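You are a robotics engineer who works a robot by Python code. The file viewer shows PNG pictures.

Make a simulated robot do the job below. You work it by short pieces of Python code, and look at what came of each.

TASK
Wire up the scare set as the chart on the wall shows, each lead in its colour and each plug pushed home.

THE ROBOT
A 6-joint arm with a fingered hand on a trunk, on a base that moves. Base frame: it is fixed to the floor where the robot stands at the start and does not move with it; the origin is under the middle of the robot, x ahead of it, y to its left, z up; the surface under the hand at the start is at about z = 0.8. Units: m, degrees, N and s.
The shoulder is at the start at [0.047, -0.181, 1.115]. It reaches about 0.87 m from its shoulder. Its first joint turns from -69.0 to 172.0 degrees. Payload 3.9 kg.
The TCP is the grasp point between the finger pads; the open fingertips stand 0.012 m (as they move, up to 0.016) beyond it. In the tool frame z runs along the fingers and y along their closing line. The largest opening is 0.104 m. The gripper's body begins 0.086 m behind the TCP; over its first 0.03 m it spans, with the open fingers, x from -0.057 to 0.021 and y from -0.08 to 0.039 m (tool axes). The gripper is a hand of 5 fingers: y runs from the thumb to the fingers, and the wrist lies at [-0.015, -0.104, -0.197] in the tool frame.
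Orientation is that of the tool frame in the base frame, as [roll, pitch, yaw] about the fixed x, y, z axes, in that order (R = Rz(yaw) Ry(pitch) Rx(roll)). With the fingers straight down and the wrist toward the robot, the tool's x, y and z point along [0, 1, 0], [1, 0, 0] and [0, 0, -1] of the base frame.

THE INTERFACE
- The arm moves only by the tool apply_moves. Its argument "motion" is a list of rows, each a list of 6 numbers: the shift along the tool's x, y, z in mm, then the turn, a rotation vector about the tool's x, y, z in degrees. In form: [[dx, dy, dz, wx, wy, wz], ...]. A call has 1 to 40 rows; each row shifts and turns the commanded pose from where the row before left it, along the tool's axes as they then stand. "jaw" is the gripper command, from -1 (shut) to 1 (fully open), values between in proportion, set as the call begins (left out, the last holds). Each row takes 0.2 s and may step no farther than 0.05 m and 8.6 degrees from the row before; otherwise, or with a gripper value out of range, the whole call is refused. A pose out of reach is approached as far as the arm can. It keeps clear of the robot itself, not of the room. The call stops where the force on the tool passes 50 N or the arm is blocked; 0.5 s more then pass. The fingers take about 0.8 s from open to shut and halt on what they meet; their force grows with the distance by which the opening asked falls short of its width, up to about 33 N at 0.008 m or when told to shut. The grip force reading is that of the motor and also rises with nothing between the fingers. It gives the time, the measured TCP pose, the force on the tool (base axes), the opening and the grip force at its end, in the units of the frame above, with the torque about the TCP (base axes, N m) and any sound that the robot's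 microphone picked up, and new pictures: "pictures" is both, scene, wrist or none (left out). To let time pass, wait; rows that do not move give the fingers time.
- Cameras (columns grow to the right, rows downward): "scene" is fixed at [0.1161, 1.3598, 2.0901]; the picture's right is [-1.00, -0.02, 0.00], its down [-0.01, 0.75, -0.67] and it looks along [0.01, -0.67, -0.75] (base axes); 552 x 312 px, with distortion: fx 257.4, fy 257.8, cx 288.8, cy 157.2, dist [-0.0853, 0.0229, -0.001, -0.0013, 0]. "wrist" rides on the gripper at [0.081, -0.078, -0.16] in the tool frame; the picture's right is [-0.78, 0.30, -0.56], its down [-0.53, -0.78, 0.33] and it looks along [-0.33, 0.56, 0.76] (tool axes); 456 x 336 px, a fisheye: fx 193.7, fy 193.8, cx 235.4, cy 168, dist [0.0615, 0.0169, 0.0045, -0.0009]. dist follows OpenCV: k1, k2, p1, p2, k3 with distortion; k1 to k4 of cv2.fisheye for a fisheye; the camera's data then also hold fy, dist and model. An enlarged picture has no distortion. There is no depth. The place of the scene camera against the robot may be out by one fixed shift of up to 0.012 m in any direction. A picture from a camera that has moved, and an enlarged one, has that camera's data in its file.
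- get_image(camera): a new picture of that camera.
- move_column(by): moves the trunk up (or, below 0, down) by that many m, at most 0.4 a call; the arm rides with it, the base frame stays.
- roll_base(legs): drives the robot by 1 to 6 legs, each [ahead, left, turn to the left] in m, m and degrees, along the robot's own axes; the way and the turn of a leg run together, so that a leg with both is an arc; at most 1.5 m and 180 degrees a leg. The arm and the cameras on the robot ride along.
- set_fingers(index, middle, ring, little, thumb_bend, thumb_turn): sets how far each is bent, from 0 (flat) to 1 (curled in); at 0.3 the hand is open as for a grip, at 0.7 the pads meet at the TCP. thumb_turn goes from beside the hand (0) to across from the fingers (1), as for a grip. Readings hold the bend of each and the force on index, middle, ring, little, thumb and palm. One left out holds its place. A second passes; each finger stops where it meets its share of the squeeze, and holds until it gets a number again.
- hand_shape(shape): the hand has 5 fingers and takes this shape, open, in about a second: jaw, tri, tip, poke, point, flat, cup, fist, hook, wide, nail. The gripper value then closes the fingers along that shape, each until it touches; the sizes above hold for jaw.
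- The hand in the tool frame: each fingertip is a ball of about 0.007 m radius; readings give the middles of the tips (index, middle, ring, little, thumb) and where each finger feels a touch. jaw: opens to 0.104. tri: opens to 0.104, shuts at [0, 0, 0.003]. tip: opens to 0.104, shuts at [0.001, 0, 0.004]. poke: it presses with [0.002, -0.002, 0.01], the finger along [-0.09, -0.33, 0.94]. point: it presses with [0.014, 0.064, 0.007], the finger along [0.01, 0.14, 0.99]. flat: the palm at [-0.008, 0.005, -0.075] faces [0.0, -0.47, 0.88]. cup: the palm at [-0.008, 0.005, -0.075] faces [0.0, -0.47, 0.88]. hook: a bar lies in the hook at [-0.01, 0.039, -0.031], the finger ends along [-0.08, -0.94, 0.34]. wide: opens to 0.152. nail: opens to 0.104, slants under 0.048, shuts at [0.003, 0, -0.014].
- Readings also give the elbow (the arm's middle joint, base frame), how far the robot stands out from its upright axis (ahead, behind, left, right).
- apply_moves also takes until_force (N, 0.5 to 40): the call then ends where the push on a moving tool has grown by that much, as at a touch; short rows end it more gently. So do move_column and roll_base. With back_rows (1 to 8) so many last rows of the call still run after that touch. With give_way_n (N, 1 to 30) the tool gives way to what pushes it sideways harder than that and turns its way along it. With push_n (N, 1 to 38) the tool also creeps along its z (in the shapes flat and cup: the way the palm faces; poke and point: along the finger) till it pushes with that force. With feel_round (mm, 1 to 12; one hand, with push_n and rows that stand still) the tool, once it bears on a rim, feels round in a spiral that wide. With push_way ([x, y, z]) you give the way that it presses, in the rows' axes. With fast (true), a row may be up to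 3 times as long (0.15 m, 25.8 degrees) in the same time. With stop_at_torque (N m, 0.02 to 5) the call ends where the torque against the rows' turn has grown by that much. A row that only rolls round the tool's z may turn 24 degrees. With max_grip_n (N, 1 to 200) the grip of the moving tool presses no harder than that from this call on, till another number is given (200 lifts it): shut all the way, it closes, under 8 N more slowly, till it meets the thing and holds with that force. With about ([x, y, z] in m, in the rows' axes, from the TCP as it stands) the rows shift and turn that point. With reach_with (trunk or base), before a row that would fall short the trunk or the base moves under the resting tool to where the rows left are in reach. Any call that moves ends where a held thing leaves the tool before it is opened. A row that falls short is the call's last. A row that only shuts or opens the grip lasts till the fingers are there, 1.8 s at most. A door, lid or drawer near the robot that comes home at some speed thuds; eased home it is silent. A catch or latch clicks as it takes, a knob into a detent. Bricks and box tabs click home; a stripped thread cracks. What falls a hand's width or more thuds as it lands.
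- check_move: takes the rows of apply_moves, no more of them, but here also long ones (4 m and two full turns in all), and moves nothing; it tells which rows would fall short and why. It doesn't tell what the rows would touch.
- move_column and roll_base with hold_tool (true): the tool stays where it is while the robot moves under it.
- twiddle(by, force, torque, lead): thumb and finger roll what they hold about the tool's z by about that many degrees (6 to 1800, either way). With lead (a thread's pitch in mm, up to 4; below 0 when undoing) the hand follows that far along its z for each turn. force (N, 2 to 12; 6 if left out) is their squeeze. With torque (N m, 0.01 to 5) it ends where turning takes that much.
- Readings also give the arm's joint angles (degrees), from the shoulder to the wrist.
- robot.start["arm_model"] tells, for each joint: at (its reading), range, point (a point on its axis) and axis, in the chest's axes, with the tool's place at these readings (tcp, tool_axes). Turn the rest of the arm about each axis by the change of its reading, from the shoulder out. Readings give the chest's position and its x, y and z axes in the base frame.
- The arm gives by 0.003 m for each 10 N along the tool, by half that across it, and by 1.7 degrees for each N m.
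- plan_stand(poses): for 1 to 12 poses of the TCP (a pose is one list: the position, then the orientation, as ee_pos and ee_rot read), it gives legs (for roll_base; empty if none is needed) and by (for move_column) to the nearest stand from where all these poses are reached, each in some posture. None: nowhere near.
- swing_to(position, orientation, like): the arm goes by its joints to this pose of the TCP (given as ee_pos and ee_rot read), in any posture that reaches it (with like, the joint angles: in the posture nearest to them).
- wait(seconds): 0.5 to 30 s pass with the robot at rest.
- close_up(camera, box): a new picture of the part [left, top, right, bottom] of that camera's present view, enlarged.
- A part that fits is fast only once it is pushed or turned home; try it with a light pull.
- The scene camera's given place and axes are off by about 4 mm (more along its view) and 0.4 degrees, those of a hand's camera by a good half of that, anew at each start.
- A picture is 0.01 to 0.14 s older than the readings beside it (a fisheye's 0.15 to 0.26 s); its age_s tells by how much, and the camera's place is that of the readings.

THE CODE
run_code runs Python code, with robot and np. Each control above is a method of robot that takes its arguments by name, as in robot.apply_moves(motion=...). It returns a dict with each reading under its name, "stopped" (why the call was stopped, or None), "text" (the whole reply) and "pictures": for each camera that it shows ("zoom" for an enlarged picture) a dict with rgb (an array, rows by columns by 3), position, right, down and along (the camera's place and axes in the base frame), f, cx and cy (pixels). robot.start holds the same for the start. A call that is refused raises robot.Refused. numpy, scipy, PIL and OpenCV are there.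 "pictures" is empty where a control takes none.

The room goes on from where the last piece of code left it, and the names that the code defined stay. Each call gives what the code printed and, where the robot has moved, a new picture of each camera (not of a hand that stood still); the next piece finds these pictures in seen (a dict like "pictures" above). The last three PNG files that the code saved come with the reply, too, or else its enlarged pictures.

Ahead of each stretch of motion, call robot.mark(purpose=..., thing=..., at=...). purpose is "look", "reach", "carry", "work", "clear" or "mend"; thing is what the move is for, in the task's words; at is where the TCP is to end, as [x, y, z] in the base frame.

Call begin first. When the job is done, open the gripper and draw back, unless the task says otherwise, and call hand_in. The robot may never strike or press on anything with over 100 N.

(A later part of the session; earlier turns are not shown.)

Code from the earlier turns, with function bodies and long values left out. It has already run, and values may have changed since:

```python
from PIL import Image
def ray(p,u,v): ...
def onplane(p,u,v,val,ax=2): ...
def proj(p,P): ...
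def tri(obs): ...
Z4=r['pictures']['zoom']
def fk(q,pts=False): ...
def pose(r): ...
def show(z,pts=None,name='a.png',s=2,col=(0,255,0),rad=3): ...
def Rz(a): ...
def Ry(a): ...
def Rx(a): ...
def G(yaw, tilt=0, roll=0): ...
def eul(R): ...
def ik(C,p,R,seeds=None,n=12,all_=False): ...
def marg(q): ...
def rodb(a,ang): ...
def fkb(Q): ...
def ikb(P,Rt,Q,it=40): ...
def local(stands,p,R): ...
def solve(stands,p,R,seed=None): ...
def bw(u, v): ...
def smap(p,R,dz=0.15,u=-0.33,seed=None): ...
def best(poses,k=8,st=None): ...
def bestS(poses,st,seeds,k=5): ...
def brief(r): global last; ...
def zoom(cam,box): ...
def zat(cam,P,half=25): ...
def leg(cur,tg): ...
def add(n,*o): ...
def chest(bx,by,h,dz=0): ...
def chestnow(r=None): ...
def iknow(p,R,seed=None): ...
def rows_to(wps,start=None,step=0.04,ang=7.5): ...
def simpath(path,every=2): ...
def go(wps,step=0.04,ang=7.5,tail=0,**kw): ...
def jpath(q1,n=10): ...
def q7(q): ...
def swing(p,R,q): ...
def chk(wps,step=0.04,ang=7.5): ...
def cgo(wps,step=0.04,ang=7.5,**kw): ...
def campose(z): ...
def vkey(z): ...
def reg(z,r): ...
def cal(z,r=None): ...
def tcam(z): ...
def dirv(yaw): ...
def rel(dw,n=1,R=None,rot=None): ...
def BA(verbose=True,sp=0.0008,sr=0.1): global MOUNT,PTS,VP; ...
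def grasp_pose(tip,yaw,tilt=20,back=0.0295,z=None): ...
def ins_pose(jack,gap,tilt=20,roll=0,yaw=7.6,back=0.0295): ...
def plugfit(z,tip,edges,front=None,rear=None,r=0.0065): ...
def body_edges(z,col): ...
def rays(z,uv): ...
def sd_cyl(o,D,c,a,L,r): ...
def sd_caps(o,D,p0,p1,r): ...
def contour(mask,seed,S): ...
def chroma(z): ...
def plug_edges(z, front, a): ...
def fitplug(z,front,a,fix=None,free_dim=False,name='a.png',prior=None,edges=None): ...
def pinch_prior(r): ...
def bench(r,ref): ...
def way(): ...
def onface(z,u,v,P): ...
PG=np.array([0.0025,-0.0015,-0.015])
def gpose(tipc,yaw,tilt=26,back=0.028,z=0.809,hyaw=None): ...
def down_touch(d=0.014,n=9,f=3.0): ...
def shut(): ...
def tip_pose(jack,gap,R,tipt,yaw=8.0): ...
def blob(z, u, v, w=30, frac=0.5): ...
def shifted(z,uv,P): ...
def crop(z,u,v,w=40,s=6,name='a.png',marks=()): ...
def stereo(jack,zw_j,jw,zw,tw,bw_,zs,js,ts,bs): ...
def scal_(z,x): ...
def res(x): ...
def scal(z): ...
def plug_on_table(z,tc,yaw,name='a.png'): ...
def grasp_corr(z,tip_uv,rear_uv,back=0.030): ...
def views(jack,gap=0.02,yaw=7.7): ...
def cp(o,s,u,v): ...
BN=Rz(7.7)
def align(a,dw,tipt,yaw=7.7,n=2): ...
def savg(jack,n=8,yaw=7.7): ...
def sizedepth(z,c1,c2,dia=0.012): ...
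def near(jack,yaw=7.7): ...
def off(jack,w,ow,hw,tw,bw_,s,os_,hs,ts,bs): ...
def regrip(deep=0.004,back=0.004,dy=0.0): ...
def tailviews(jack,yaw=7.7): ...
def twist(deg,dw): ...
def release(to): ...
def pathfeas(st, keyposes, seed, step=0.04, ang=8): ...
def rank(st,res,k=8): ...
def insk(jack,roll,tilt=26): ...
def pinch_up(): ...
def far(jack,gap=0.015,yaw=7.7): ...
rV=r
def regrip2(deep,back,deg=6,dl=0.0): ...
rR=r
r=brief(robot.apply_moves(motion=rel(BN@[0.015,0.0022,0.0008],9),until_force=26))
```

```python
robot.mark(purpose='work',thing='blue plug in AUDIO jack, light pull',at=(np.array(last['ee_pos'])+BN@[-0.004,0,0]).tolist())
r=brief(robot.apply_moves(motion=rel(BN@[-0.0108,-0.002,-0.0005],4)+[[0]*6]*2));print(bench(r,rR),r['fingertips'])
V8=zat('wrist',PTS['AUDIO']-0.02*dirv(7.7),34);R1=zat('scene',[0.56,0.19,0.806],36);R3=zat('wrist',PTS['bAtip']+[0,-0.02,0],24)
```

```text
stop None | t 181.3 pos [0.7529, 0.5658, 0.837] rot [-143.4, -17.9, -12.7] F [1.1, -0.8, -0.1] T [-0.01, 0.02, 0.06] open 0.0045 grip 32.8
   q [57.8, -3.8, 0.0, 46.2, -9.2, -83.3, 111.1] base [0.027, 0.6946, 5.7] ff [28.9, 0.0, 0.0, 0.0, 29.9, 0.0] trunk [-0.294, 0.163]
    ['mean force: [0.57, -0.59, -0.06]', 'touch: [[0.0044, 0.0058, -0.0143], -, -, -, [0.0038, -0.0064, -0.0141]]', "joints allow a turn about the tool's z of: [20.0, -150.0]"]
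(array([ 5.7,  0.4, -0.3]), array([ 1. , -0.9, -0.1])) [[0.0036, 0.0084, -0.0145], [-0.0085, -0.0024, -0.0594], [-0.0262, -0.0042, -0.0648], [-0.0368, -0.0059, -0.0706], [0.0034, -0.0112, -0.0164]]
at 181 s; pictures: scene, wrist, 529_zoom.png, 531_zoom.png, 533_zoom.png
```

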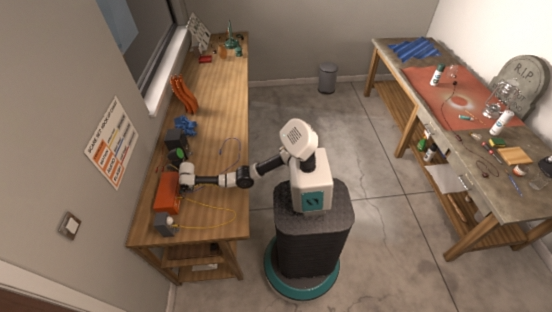

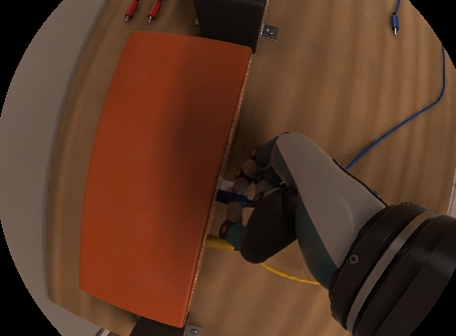

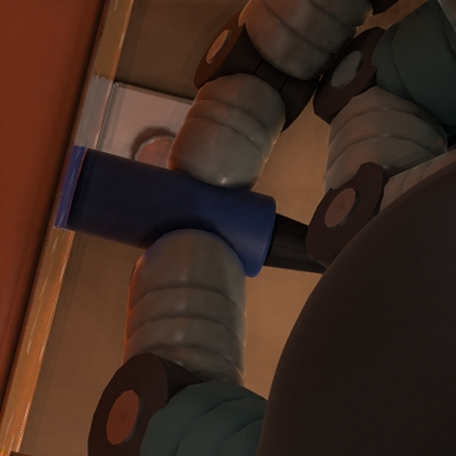

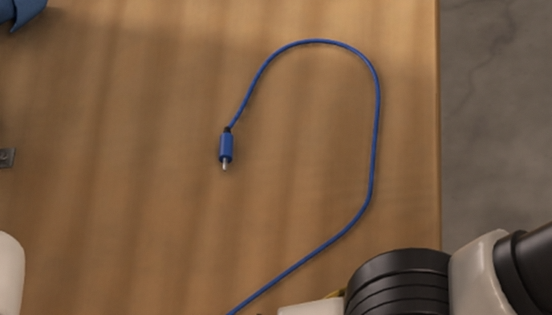

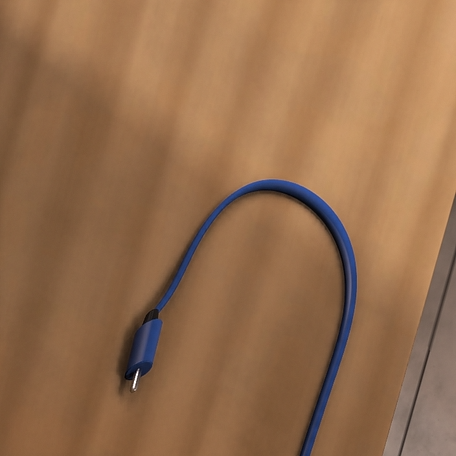

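```python
r=brief(robot.apply_moves(motion=rel(BN@[-0.002,0,0],1)+[[0]*6]*2));print(bench(r,rR))
V8=zat('wrist',PTS['AUDIO']-0.02*dirv(7.7),34)
z=scal(R1);tA=onplane(z,225.3,167,0.8065);tl=onplane(z,227.3,129,0.8065);yA=np.degrees(np.arctan2(*(tA-tl)[[1,0]]));print(tA,tl,np.linalg.norm(tA-tl),yA)
z=cal(R3);t2=onplane(z,134.5,387,0.8065);tl2=onplane(z,154,312,0.8065);print(t2,tl2,np.degrees(np.arctan2(*(t2-tl2)[[1,0]])))
gAb=gpose(tA,yA,back=0.030)
st6=np.array([(*bw(u,v),h,dz) for u in(-0.32,-0.35) for v in np.arange(0.25,0.56,0.05) for h in range(10,46,5) for dz in (0.04,0.07,0.10,0.13)])
kA=[(gAb[0]+[0,0,0.05],gAb[1]),gAb,(gAb[0]+[0,0,0.03],gAb[1])]+insk(PTS['spk'],35)
rA_=pathfeas(st6,kA,[0,40,95,35,-50,40]);rank(st6,[rA_],12)
```

```text
stop None | t 181.9 pos [0.7517, 0.5647, 0.8374] rot [-143.5, -18.0, -12.5] F [6.0, 0.9, 0.5] T [-0.05, 0.07, 0.1] open 0.0043 grip 32.8
   q [57.3, -3.8, 0.0, 47.3, -9.2, -83.7, 110.9] base [0.0269, 0.6946, 5.7] ff [28.4, 0.0, 0.0, 0.0, 29.5, 0.0] trunk [-0.294, 0.163]
    ['mean force: [5.41, 0.93, 0.2]', 'touch: [[0.0039, 0.0057, -0.0134], -, -, -, [0.0047, -0.0063, -0.0129]]', "joints allow a turn about the tool's z of: [20.0, -150.0]"]
(array([ 4.4, -0.5,  0.1]), array([6.1, 0.1, 0.5]))
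[0.5999 0.2254 0.8065] [0.6074 0.1791 0.8065] 0.0468252224865063 99.13450772358509
[0.5989 0.2248 0.8065] [0.606  0.1751 0.8065] 98.12823740675535
[ 0.073  0.355 25.     0.13 ] 30.0 0.073 [([-17.0, 52.0, 112.0, 46.0, -42.0, 44.0], [43.0, 19.0, 52.0, 7.0, -80.0, 113.0])]
[ 0.079  0.305 25.     0.13 ] 29.0 0.08 [([-10.0, 39.0, 115.0, 38.0, -54.0, 40.0], [44.0, 14.0, 52.0, 2.0, -81.0, 116.0])]
[ 0.056  0.252 35.     0.13 ] 29.0 0.076 [([-17.0, 45.0, 115.0, 31.0, -48.0, 57.0], [42.0, 20.0, 52.0, 6.0, -81.0, 123.0])]
[ 0.086  0.256 25.     0.13 ] 28.0 0.08 [([-4.0, 25.0, 115.0, 29.0, -64.0, 36.0], [45.0, 8.0, 51.0, -2.0, -81.0, 119.0])]
[ 0.062  0.202 35.     0.13 ] 28.0 0.074 [([-8.0, 30.0, 115.0, 24.0, -59.0, 49.0], [45.0, 15.0, 49.0, 1.0, -80.0, 125.0])]
[ 0.079  0.305 30.     0.13 ] 27.0 0.067 [([-22.0, 51.0, 117.0, 35.0, -42.0, 56.0], [38.0, 20.0, 60.0, 8.0, -84.0, 119.0])]
[ 0.062  0.202 40.     0.13 ] 27.0 0.081 [([-17.0, 41.0, 117.0, 23.0, -51.0, 63.0], [39.0, 21.0, 57.0, 6.0, -84.0, 128.0])]
[ 0.049  0.301 25.     0.1  ] 26.0 0.067 [([-4.0, 42.0, 115.0, 41.0, -58.0, 41.0], [52.0, 14.0, 46.0, 2.0, -81.0, 115.0])]
[ 0.092  0.206 30.     0.13 ] 26.0 0.089 [([-6.0, 21.0, 118.0, 21.0, -65.0, 40.0], [42.0, 9.0, 55.0, -3.0, -83.0, 124.0])]
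[ 0.056  0.252 25.     0.1  ] 26.0 0.067 [([2.0, 28.0, 115.0, 32.0, -68.0, 37.0], [53.0, 9.0, 45.0, -2.0, -81.0, 118.0])]
[ 0.079  0.305 20.     0.13 ] 31.0 0.065 [([-2.0, 28.0, 112.0, 37.0, -63.0, 30.0], [49.0, 8.0, 43.0, -2.0, -77.0, 114.0])]
[ 0.073  0.355 15.     0.1  ] 27.0 0.065 [([3.0, 34.0, 112.0, 45.0, -66.0, 27.0], [54.0, 8.0, 44.0, -1.0, -80.0, 109.0])]
at 182 s; pictures: scene, wrist, 537_zoom.png
```

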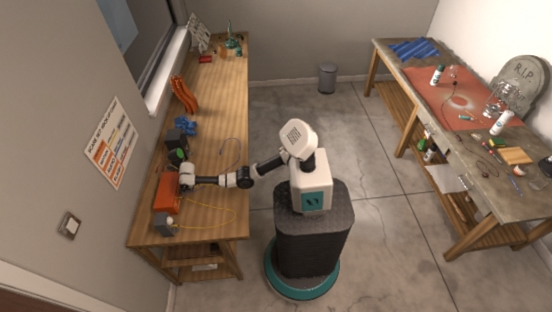

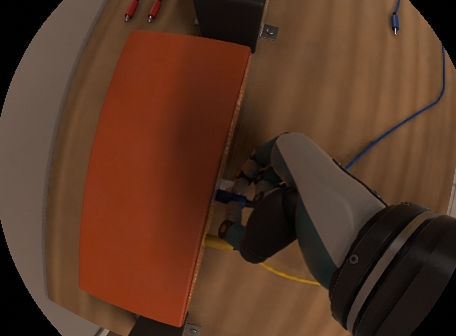

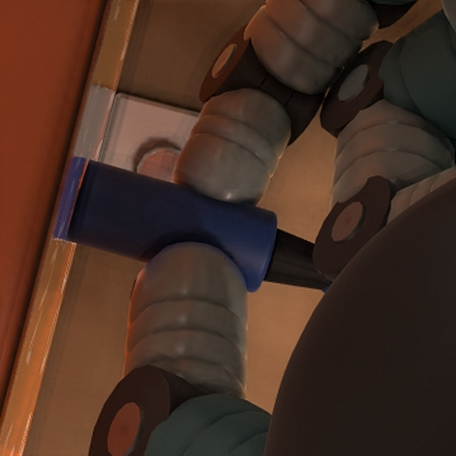

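```python
def ride(p,R,frm,to):
    # pose to hold at stand frm so that it lands at p,R at stand to
    Rr=Rz(frm[2]-to[2]);q=Rr@(np.array(p)-[to[0],to[1],0])+[frm[0],frm[1],0];return q,Rr@R
tgt=[0.062,0.30,24];cur=last['robot x, y, heading']
ph,Rh=ride(gAb[0]+[0,0,0.06],gAb[1],cur,tgt);print(ph)
p,R=pose(last)
test=[(p+R@[-0.002,0,-0.02],R,0.012),([0.66,0.53,0.875],G(22,26,22)),(ph,Rh)]
rows,path=rows_to(test,step=0.03);simpath(path,2);print(robot.check_move(motion=rows)['text'])
```

```text
[0.5116 0.4293 0.8544]
0 [0.747 0.56  0.845] [ 56.  -3.  50.  -9. -85. 110.] 0.0 elbow z 1.009
2 [0.722 0.548 0.858] [ 50.  -3.  64. -10. -91. 103.] 0.0 elbow z 0.979
4 [0.681 0.536 0.869] [ 42.  -3.  81. -12. -95.  90.] 0.0 elbow z 0.943
6 [0.644 0.519 0.873] [ 34.  -0.  94. -10. -96.  77.] 0.0 elbow z 0.915
8 [0.611 0.496 0.868] [ 26.   6. 105.   0. -93.  66.] 0.0 elbow z 0.892
10 [0.578 0.474 0.864] [ 17.  16. 114.  14. -88.  59.] 0.0 elbow z 0.885
12 [0.545 0.452 0.859] [  7.  31. 120.  29. -78.  55.] 0.0 elbow z 0.905
14 [0.512 0.429 0.854] [ -6.  51. 124.  42. -58.  52.] 0.0 elbow z 0.976
every row is in reach
fingertips at the last pose, as now bent (base frame): [[0.518, 0.426, 0.868], [0.502, 0.397, 0.903], [0.496, 0.379, 0.901], [0.493, 0.367, 0.9], [0.498, 0.427, 0.87]]
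at 182 s; pictures: scene, wrist
```

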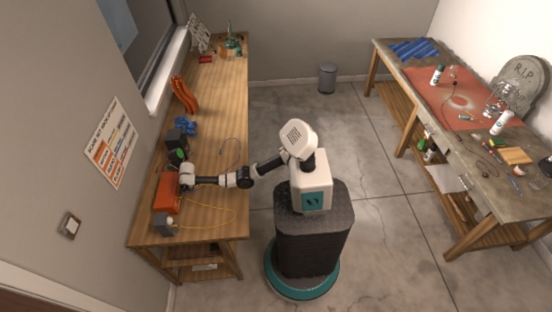

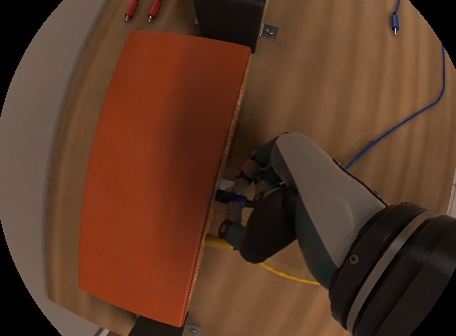

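```python
robot.mark(purpose='clear',thing='blue plug in AUDIO jack',at=ph.tolist())
r=release([([0.66,0.53,0.875],G(22,26,22)),(ph,Rh)])
Y1=zat('wrist',PTS['AUDIO']-0.014*dirv(7.7),30)
robot.mark(purpose='reach',thing='blue lead, second plug',at=gAb[0].tolist())
r=brief(robot.move_column(by=0.03))
r=brief(robot.roll_base(legs=[leg(last['robot x, y, heading'],tgt)]))
T1=zat('wrist',tA-0.018*dirv(yA),36)
```

```text
stop None | t 183.7 pos [0.7516, 0.5649, 0.838] rot [-143.3, -17.8, -12.7] F [-0.9, 0.0, 0.1] T [-0.03, 0.0, -0.01] open 0.0231 grip 0.0
   q [57.4, -3.9, 0.0, 46.9, -9.3, -83.6, 111.2] base [0.0269, 0.6946, 5.7] ff [0.0, 0.5, 0.0, 0.0, 0.1, 0.0] trunk [-0.294, 0.163]
    ['mean force: [1.32, -0.21, -0.11]', 'touch: [-, [-0.0122, 0.0027, -0.0239], -, -, -]', "joints allow a turn about the tool's z of: [20.0, -150.0]"]
stop None | t 187.8 pos [0.5129, 0.4293, 0.8521] rot [179.4, -26.2, 81.0] F [-0.5, -0.4, -0.9] T [0.0, 0.0, 0.0] open 0.0225 grip 0.1
   q [-5.4, 48.3, 0.0, 123.9, 40.6, -59.4, 50.5] base [0.0269, 0.6946, 5.7] ff [0.0, 0.1, 0.1, 0.0, 0.1, 0.0] trunk [-0.294, 0.163]
    ["joints allow a turn about the tool's z of: [60.0, -120.0]"]
   err mm [ 1.3  0.  -2.3] deg [ 0.11 -0.56 -0.1 ]
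stop None | t 188.9 pos [0.5103, 0.428, 0.8822] rot [179.5, -26.2, 81.0] F [-0.1, -0.8, 0.1] T [0.03, 0.0, 0.0] open 0.0225 grip 0.1
   q [-5.6, 47.7, 0.0, 123.2, 41.0, -60.1, 49.7] base [0.0269, 0.6946, 5.7] ff [0.0, 0.0, 0.0, 0.0, 0.0, 0.0] trunk [-0.324, 0.133]
stop None | t 192.1 pos [0.6, 0.1789, 0.8835] rot [179.5, -26.2, 98.1] F [-0.7, 0.4, 0.9] T [0.03, 0.0, 0.01] open 0.0225 grip 0.0
   q [-5.5, 47.3, 0.0, 123.5, 40.7, -60.6, 49.7] base [0.063, 0.2917, 22.7] ff [0.0, 0.0, 0.0, 0.0, 0.0, 0.1] trunk [-0.323, 0.135]
at 192 s; pictures: scene, wrist, 545_zoom.png, 549_zoom.png
```

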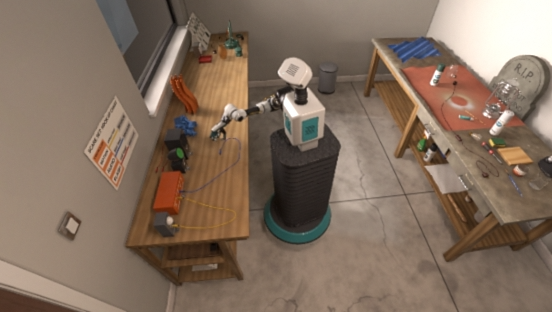

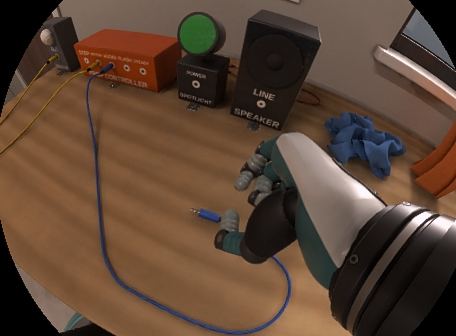

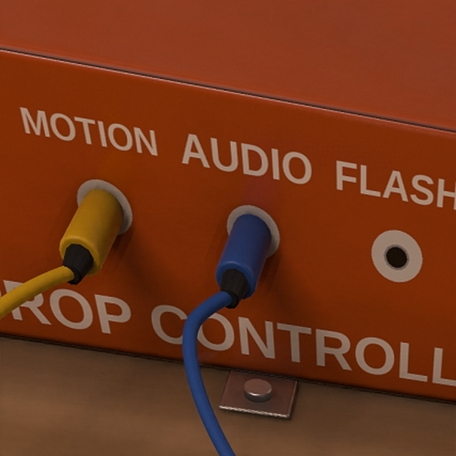

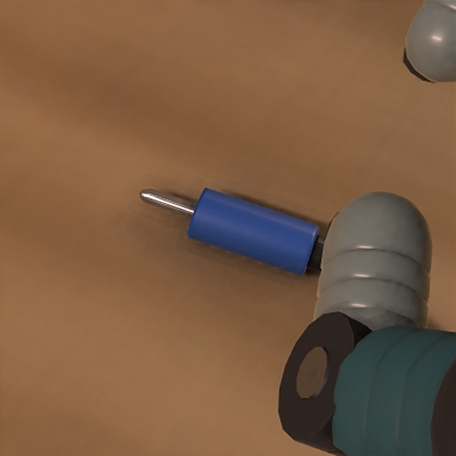

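```python
rT=last
T6=zoom('wrist',[165,8,245,118])
reg(T1,rT)
T3=zat('wrist',PTS['spk'],22);T4=zat('wrist',PTS['spot'],22)
for n,z,w in (('spk',T3,48),('spot',T4,44)):
    u,v=proj(cal(z),PTS[n]);c_=blob(z,u,v,w);print(n,np.round([u,v],1),c_)
    if np.hypot(*(c_-[u,v]))<16: add(n,(z,*c_))
BA(['spk','spot'])
d=grasp_corr(T1,(141,194),(311,250))
p,R=pose(last);gR=G(98.5,26)
tp=p+d+R@PG-gR@PG
robot.mark(purpose='reach',thing='blue lead, second plug',at=tp.tolist())
r=cgo([(tp+[0,0,0.03],gR),(tp+[0,0,0.012],gR,0.015)],step=0.03,jaw=-0.55,tail=1)
T2=zat('wrist',tA-0.018*dirv(yA),33)
Image.fromarray(T6['rgb']).save('a.png');Image.fromarray(T2['rgb']).save('b.png')
```

```text
spk [213.5 247.4] [222.0878 248.2022]
spot [232.9 251. ] [239.9133 253.6549]
mount [-2.18  1.51  0.3  -0.23  0.16 -0.17] +- [0.52 0.5  0.68 0.07 0.06 0.06] rms 0.79 worst [('spottab', 5, 3.5), ('spot', 5, 2.2), ('yAtip', 1, 2.1)]
spk [0.8147 0.2174 0.8509] [0.6 0.5 0.9]
spot [0.7976 0.3461 0.8509] [0.4 0.5 0.8]
tip [0.5993 0.2295 0.806 ] len 0.0415 yaw 99.7 hand yaw 97.9 corr [  5.9  24.7 -92. ]
stop None | t 193.5 pos [0.6062, 0.2043, 0.802] rot [179.8, -25.9, 98.8] F [0.1, -0.3, -0.4] T [0.0, -0.02, -0.02] open 0.023 grip 0.0
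   q [-1.4, 28.5, 0.0, 112.0, 33.4, -61.0, 33.1] base [0.0629, 0.2922, 22.7] ff [0.0, 0.1, 0.0, 0.1, 0.0, 0.0] trunk [-0.323, 0.135]
    ["joints allow a turn about the tool's z of: [80.0, -120.0]"]
   err mm [ 0.4  0.7 -1.4] deg [-0.07 -0.19  0.21]
at 194 s; pictures: scene, wrist, a.png, b.png
```

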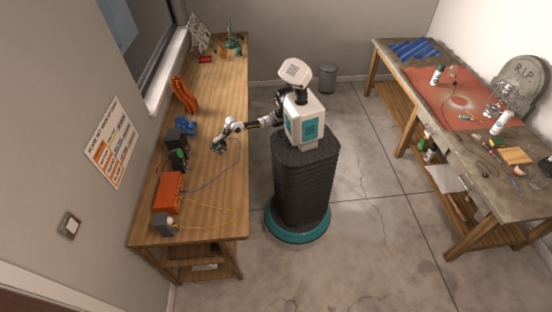

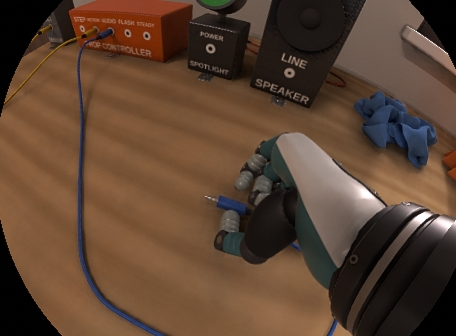

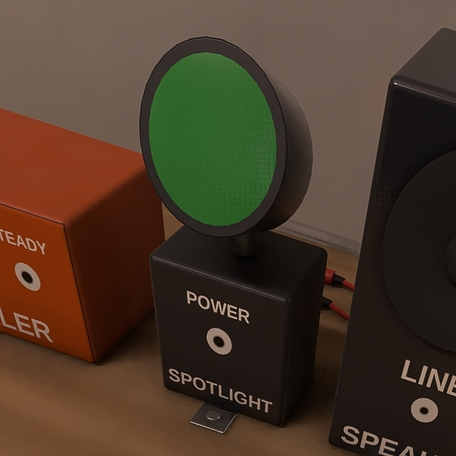

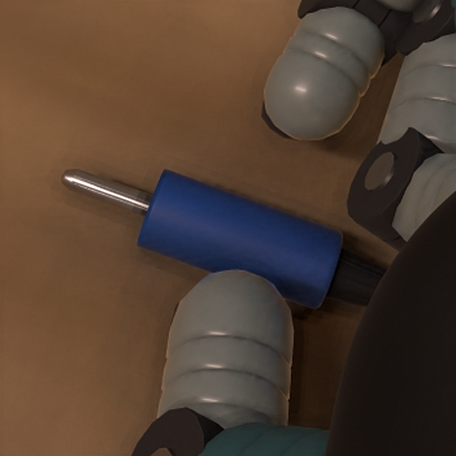

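```python
d=grasp_corr(T2,(63,176),(329,272))
r=brief(robot.apply_moves(motion=rel([d[0],d[1],-0.002],1)+rel([0,0,-0.014],8),until_force=3));print(r['fingertips'])
assert r['stopped'] and r['ee_pos'][2]<0.7975
pinch_up()
p,R=pose(last)
TIPt=np.array([0.0305,-0.0025,-0.0003])
RM=G(7.7,26,35);pM=tip_pose(PTS['spk'],0.016,RM,TIPt,7.7)
wps=[(p+[0,0,0.016],R,0.008),([0.635,0.215,0.84],G(70,26,10)),(pM-0.035*dirv(7.7),RM),(pM,RM,0.015)]
robot.mark(purpose='carry',thing='blue lead, second plug',at=pM.tolist())
r=cgo(wps,step=0.03,ang=6,tail=1);print(r['fingertips']);rU=r
U1,U2,jw,js=far(PTS['spk'])
```

```text
tip [0.5993 0.2304 0.806 ] len 0.0412 yaw 98.8 hand yaw 98.7 corr [ -1.2   0.2 -11. ]
stop stopped in row 8: the force on the tool changed by as much as was asked; the commanded pose now lies on the row's line, as far along as the tool got | t 195.6 pos [0.6056, 0.2045, 0.7929] rot [179.9, -25.9, 98.7] F [-0.3, 0.5, 1.0] T [0.0, 0.04, -0.01] open 0.0249 grip 0.1
   q [-1.4, 27.7, 0.0, 110.8, 33.2, -60.2, 32.1] base [0.0629, 0.2922, 22.7] ff [0.2, 0.0, 0.0, 0.0, 1.3, 0.0] trunk [-0.323, 0.135]
    ['touch: [-, -, -, -, [-0.0022, -0.022, -0.0076]]', "joints allow a turn about the tool's z of: [90.0, -130.0]"]
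[[0.002, 0.0197, -0.0144], [-0.0088, -0.004, -0.0464], [-0.025, -0.0073, -0.0547], [-0.0369, -0.0082, -0.0622], [0.0019, -0.0198, -0.0149]]
stop None | t 197.1 pos [0.6058, 0.2038, 0.7923] rot [179.6, -25.8, 98.7] F [1.0, -0.5, 3.1] T [-0.02, 0.01, -0.02] open 0.0076 grip 5.5
   q [-1.5, 27.7, 0.0, 110.7, 33.1, -59.9, 32.0] base [0.0629, 0.2922, 22.7] ff [5.9, 0.0, 0.0, 0.1, 5.9, 0.1] trunk [-0.323, 0.135]
    ['mean force: [0.32, -0.44, 3.97]', 'touch: [[0.0033, 0.0069, -0.0122], -, -, -, [0.0017, -0.0084, -0.0129]]', "joints allow a turn about the tool's z of: [90.0, -130.0]"]
[[0.0041, 0.0093, -0.0145], [-0.0094, -0.0048, -0.0515], [-0.0255, -0.0065, -0.0597], [-0.0352, -0.0081, -0.0653], [0.0029, -0.0129, -0.0158]]
stop None | t 197.9 pos [0.6053, 0.2043, 0.7923] rot [179.6, -25.8, 98.8] F [0.5, 1.6, 4.4] T [-0.06, -0.02, 0.01] open 0.0055 grip 20.0
   q [-1.5, 27.7, 0.0, 110.7, 33.1, -59.9, 32.0] base [0.0629, 0.2922, 22.7] ff [22.6, 0.0, 0.0, 0.0, 18.4, 0.1] trunk [-0.323, 0.135]
    ['mean force: [-0.28, -0.11, 3.93]', 'touch: [[0.0028, 0.0052, -0.0117], -, -, -, [0.0036, -0.0067, -0.0127]]', "joints allow a turn about the tool's z of: [90.0, -130.0]"]
[[0.0039, 0.0082, -0.0133], [-0.0094, -0.003, -0.0565], [-0.0259, -0.0068, -0.0633], [-0.0369, -0.0064, -0.0698], [0.0031, -0.012, -0.0157]]
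stop None | t 203.3 pos [0.7705, 0.2173, 0.8384] rot [-141.8, -20.8, -8.1] F [0.4, -0.4, -0.6] T [0.0, 0.02, 0.01] open 0.0049 grip 9.0
   q [37.9, 10.8, 0.0, 72.2, 0.7, -88.4, 116.1] base [0.0629, 0.2922, 22.7] ff [7.9, 0.1, 0.0, 0.0, 7.8, 0.0] trunk [-0.323, 0.135]
    ['touch: [[0.0041, 0.0045, -0.0111], -, -, -, [0.0029, -0.0074, -0.0132]]', "joints allow a turn about the tool's z of: [60.0, -180.0]"]
   err mm [-0.6 -0.1  0.1] deg [ 0.29  0.21 -0.07]
[[0.0032, 0.0081, -0.0124], [-0.0088, -0.0023, -0.0586], [-0.0253, -0.0039, -0.0654], [-0.0369, -0.0064, -0.0698], [0.0029, -0.0135, -0.0161]]
a.png origin 84 141 scale 4
b.png origin 234 95 scale 6
[119.1185 194.4674] [254.6308 154.6993]
at 203 s; pictures: scene, wrist, a.png, b.png
```

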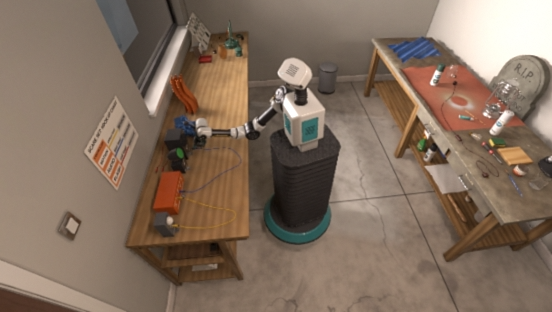

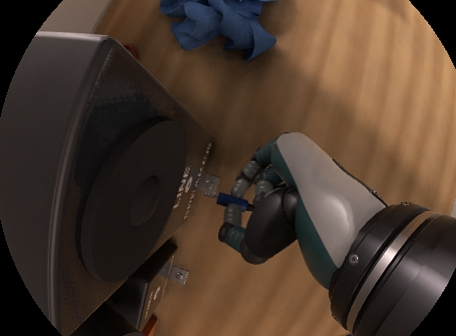

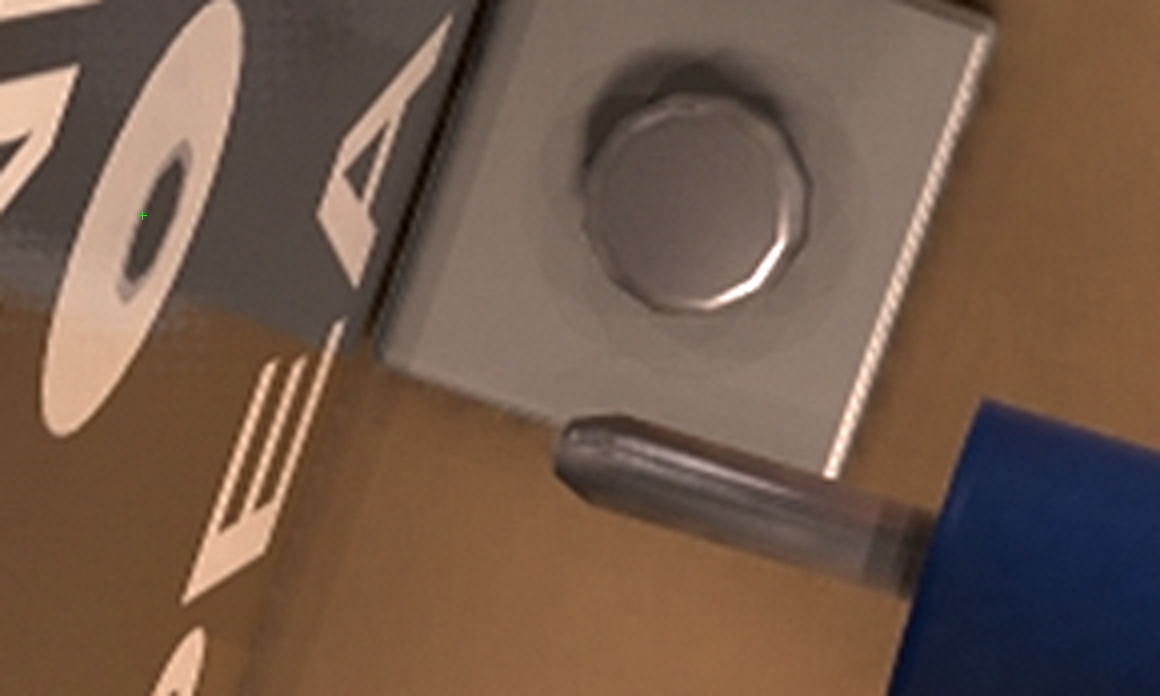

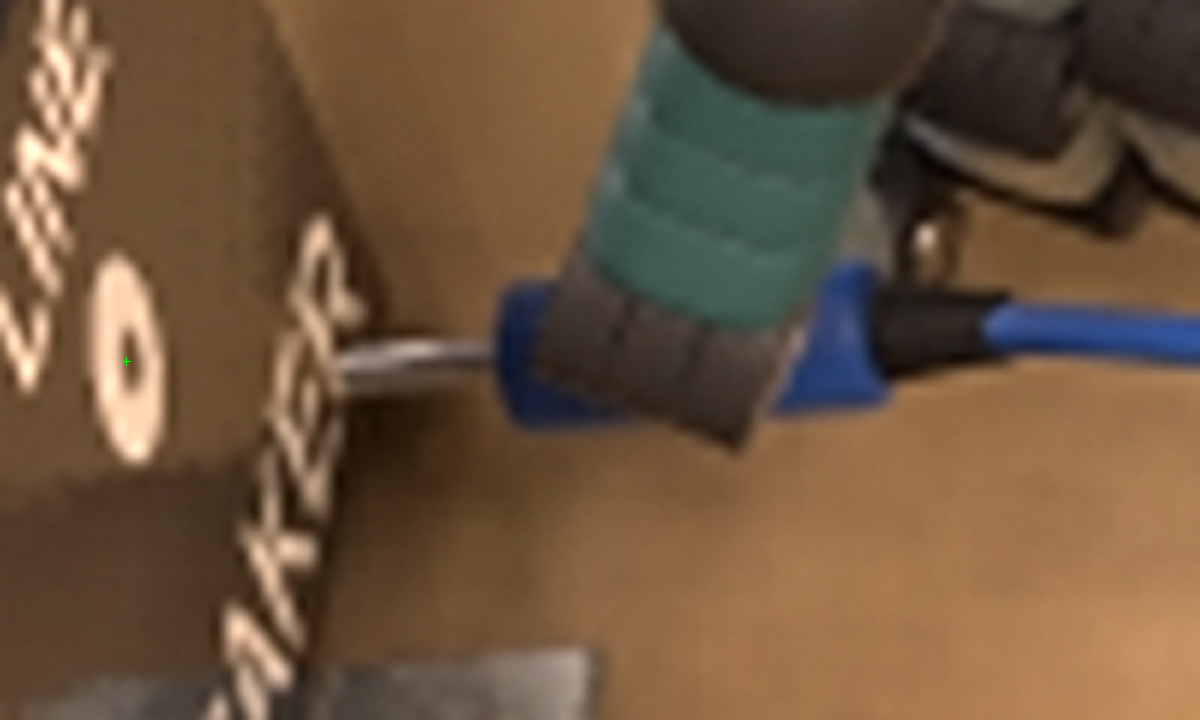

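```python
Jk,T,a=stereo(PTS['spk'],U1,jw,U1,cp((84,141),4,553,447),cp((84,141),4,930,556),scal(U2),js,cp((234,95),6,320,372),cp((234,95),6,880,333))
def onf(z,u,v,P,off=0):
    o,d=ray(z,u,v);n=BN[:,0];return BN.T@(o+d*((P+off*n-o)@n)/(d@n)-P)
print('speaker TL',onf(cal(T6),391,79,PTS['spk']),'TR',onf(cal(Z4),216,66,PTS['spk']))
print('cam rel jack',BN.T@(cal(U1)['position']-PTS['spk']))
U3=zat('scene',cal(U1)['position'],20)
show(scal(U3),[cal(U1)['position']],'a.png',2)
```

```text
jack-tip (bench, mm) [15.8  -2.89 -0.05] res [0.0005, 0.0005] axis yaw,pitch 10.7 3.6
tip in tool [ 0.0301 -0.0046  0.0005] axis in tool [ 0.906  -0.0818  0.4153]
speaker TL [-0.      0.0533  0.1385] TR [-0.     -0.0574  0.1397]
cam rel jack [-0.0425 -0.0331  0.1768]
at 203 s; pictures: a.png
```

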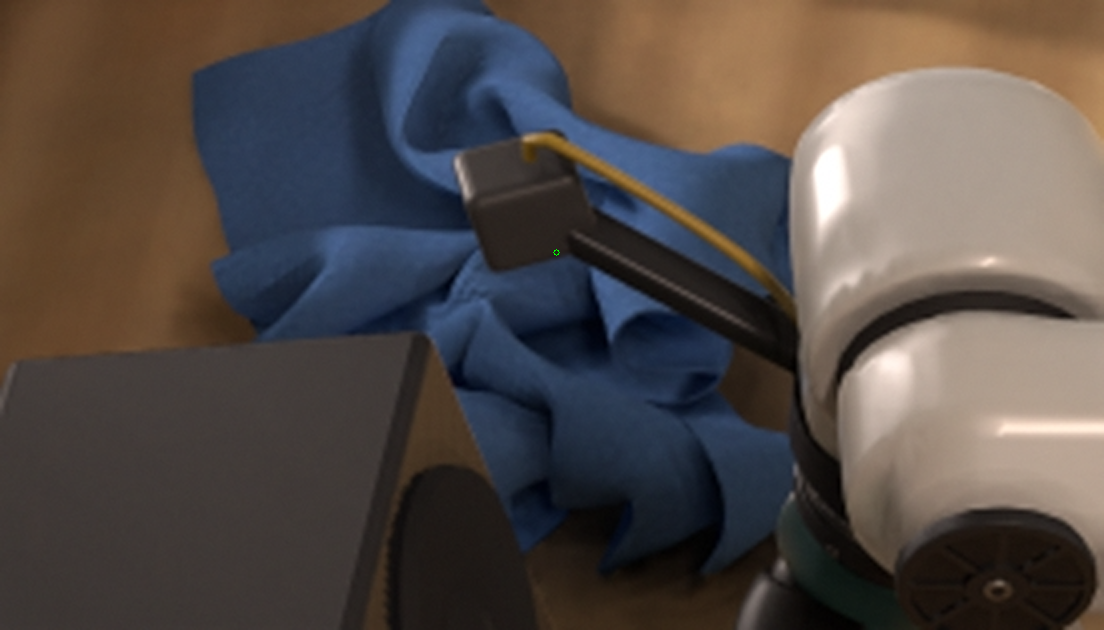

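```python
r=brief(robot.apply_moves(motion=rel(BN@[0.0125,-0.0029,0.0],3)+[[0]*6]));rV=r
V1,V2=near(PTS['spk'])
```

```text
stop None | t 204.9 pos [0.7841, 0.2162, 0.8369] rot [-141.8, -20.8, -8.1] F [-0.6, 0.0, 0.9] T [0.0, -0.02, -0.04] open 0.0048 grip 8.5
   q [40.3, 11.1, 0.0, 67.8, 0.8, -86.4, 115.5] base [0.0629, 0.2922, 22.7] ff [8.0, 0.0, 0.0, 0.1, 8.0, 0.1] trunk [-0.323, 0.135]
    ['touch: [[0.0029, 0.0046, -0.0121], -, -, -, [0.0026, -0.0062, -0.0127]]', "joints allow a turn about the tool's z of: [50.0, -170.0]"]
a.png origin 107 159 scale 5
b.png origin 229 110 scale 8
at 205 s; pictures: scene, wrist, a.png, b.png
```

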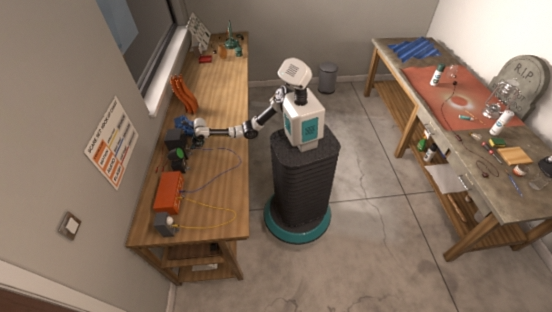

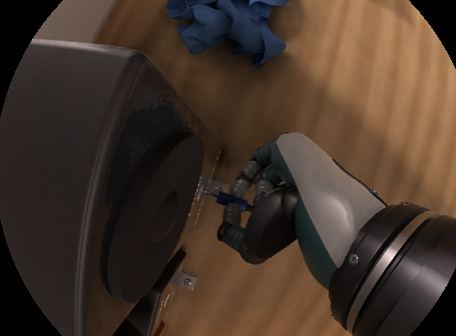

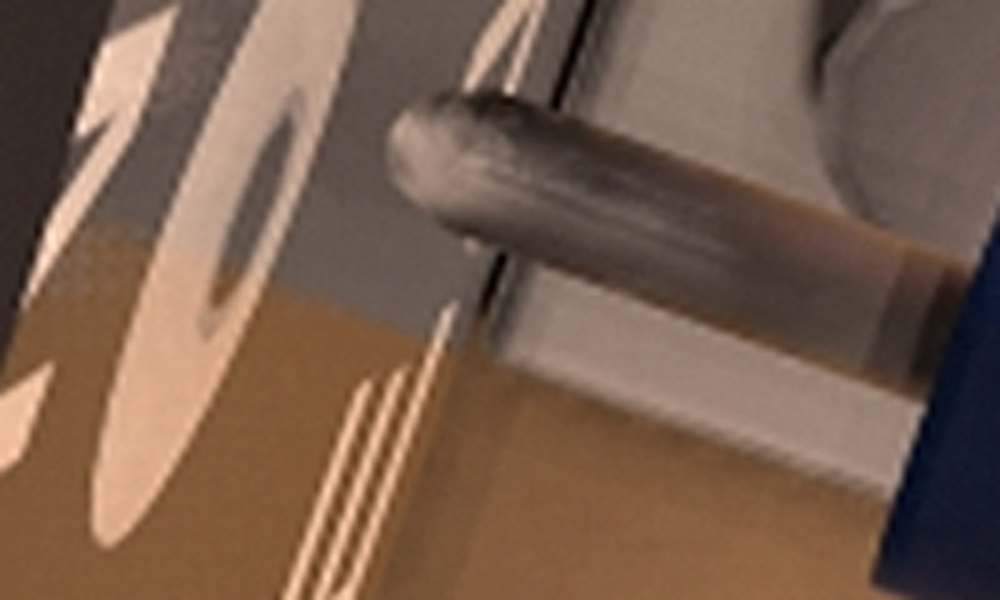

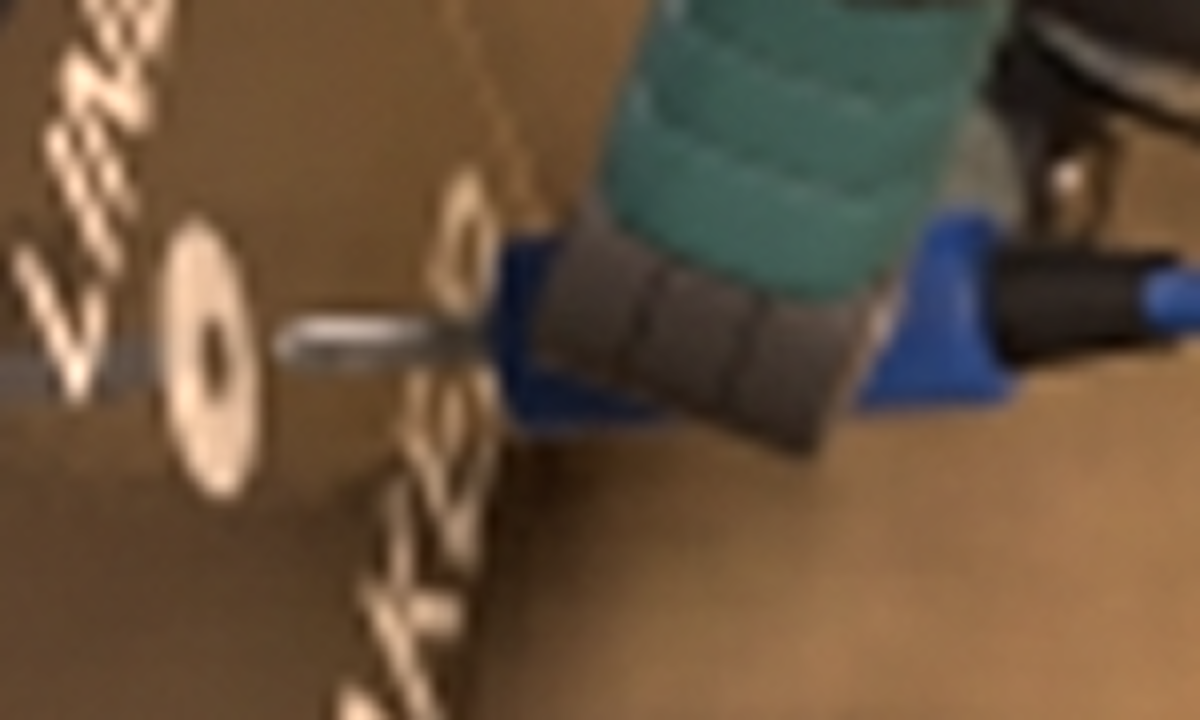

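```python
Jk,T,a=off(PTS['spk'],V1,(107,159),(252,213),(388,143),(945,335),V2,(229,110),(215,360),(272,347),(1000,308))
d=BN.T@(Jk-T);d[0]=0.0005
r=brief(robot.apply_moves(motion=rel(BN@d,1)+[[0]*6]));rV=r
V1,V2=near(PTS['spk'])
```

```text
jack-tip (bench, mm) [2.33 2.29 1.57] res [0.0002, 0.0002] axis yaw,pitch 8.0 2.3
tip in tool [ 0.0302 -0.0028  0.0004] axis in tool [ 0.9118 -0.0309  0.4095]
stop None | t 205.5 pos [0.7827, 0.2185, 0.8382] rot [-141.8, -20.8, -8.1] F [-0.5, 0.0, 0.3] T [0.01, -0.02, 0.02] open 0.0048 grip 8.8
   q [40.3, 10.8, 0.0, 68.1, 0.5, -86.7, 115.6] base [0.0629, 0.2922, 22.7] ff [8.0, 0.0, 0.1, 0.0, 8.0, 0.0] trunk [-0.323, 0.135]
    ['touch: [[0.003, 0.0044, -0.0115], -, -, -, [0.0026, -0.007, -0.0135]]', "joints allow a turn about the tool's z of: [50.0, -170.0]"]
a.png origin 105 164 scale 5
b.png origin 229 110 scale 8
at 206 s; pictures: scene, wrist, a.png, b.png
```

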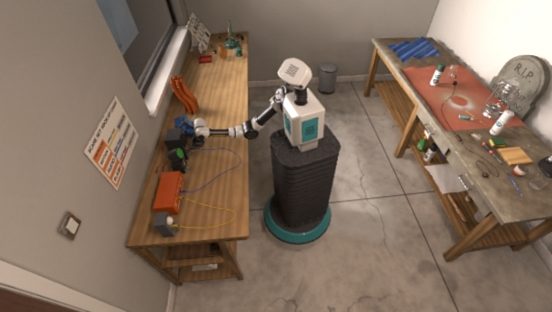

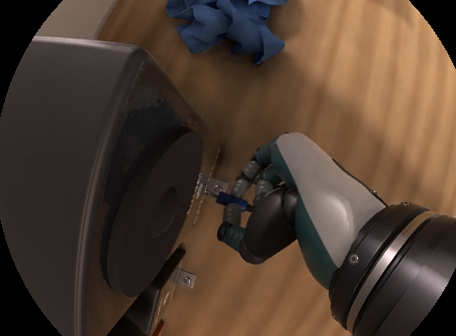

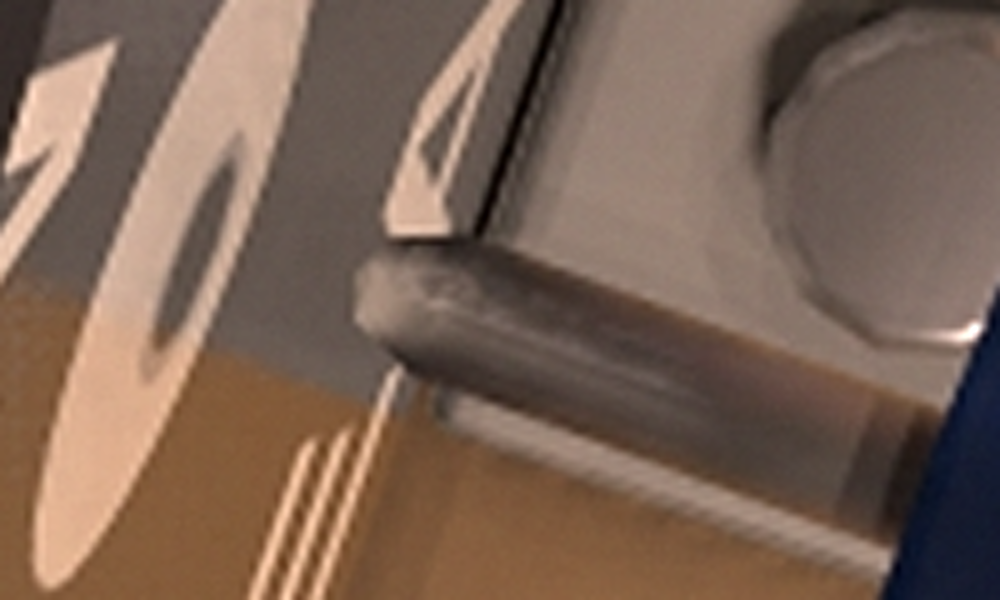

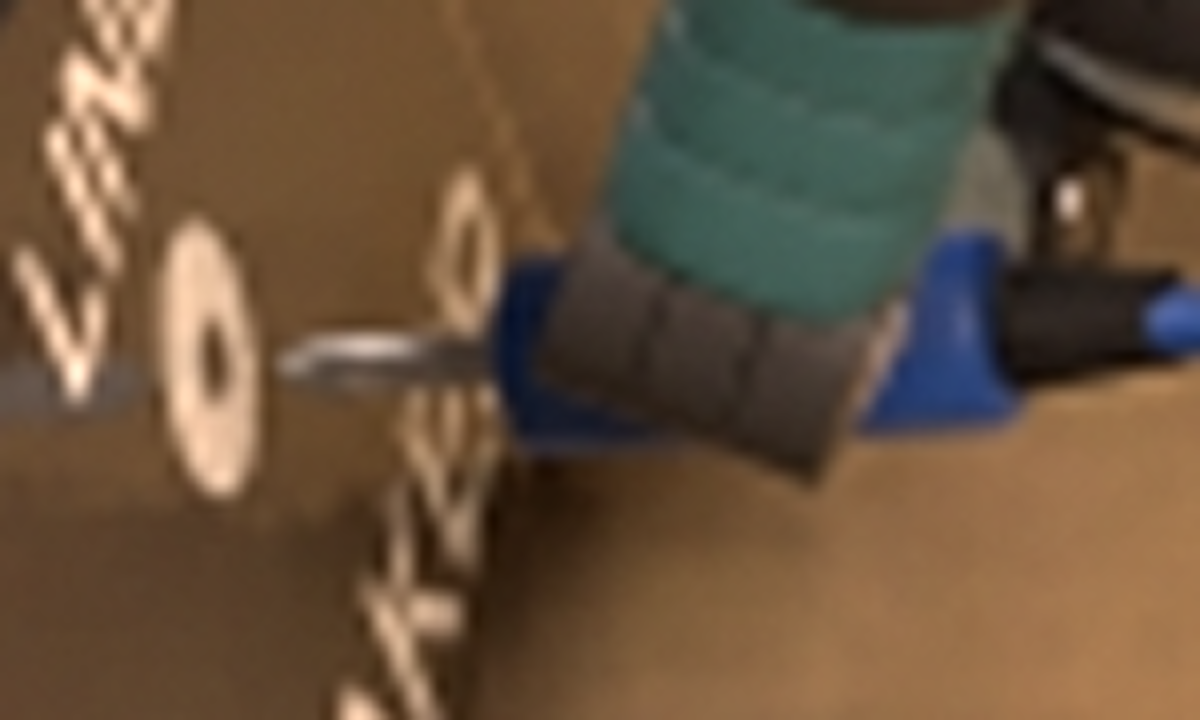

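```python
Jk,T,a=off(PTS['spk'],V1,(105,164),(195,255),(354,288),(910,480),V2,(229,110),(215,360),(276,367),(1005,329))
d=BN.T@(Jk-T);d[0]=0.0012
r=brief(robot.apply_moves(motion=rel(BN@d,1)+[[0]*6]));rV=r
V1,V2=near(PTS['spk'])
```

```text
jack-tip (bench, mm) [3.31 0.24 1.2 ] res [0.0002, 0.0002] axis yaw,pitch 8.0 2.4
tip in tool [ 0.0303 -0.0027  0.001 ] axis in tool [ 0.9126 -0.0312  0.4076]
stop None | t 206.0 pos [0.7839, 0.2188, 0.8393] rot [-141.8, -20.8, -8.1] F [-0.1, 0.4, -0.9] T [-0.01, 0.01, 0.01] open 0.0048 grip 8.9
   q [40.6, 10.8, 0.0, 67.8, 0.5, -86.7, 115.6] base [0.0629, 0.2922, 22.7] ff [8.1, 0.0, 0.0, 0.1, 8.0, 0.0] trunk [-0.323, 0.135]
    ['touch: [[0.0027, 0.0043, -0.0128], -, -, -, [0.0026, -0.007, -0.0133]]', "joints allow a turn about the tool's z of: [50.0, -170.0]"]
a.png origin 90 161 scale 5
b.png origin 229 110 scale 8
at 206 s; pictures: scene, wrist, a.png, b.png
```

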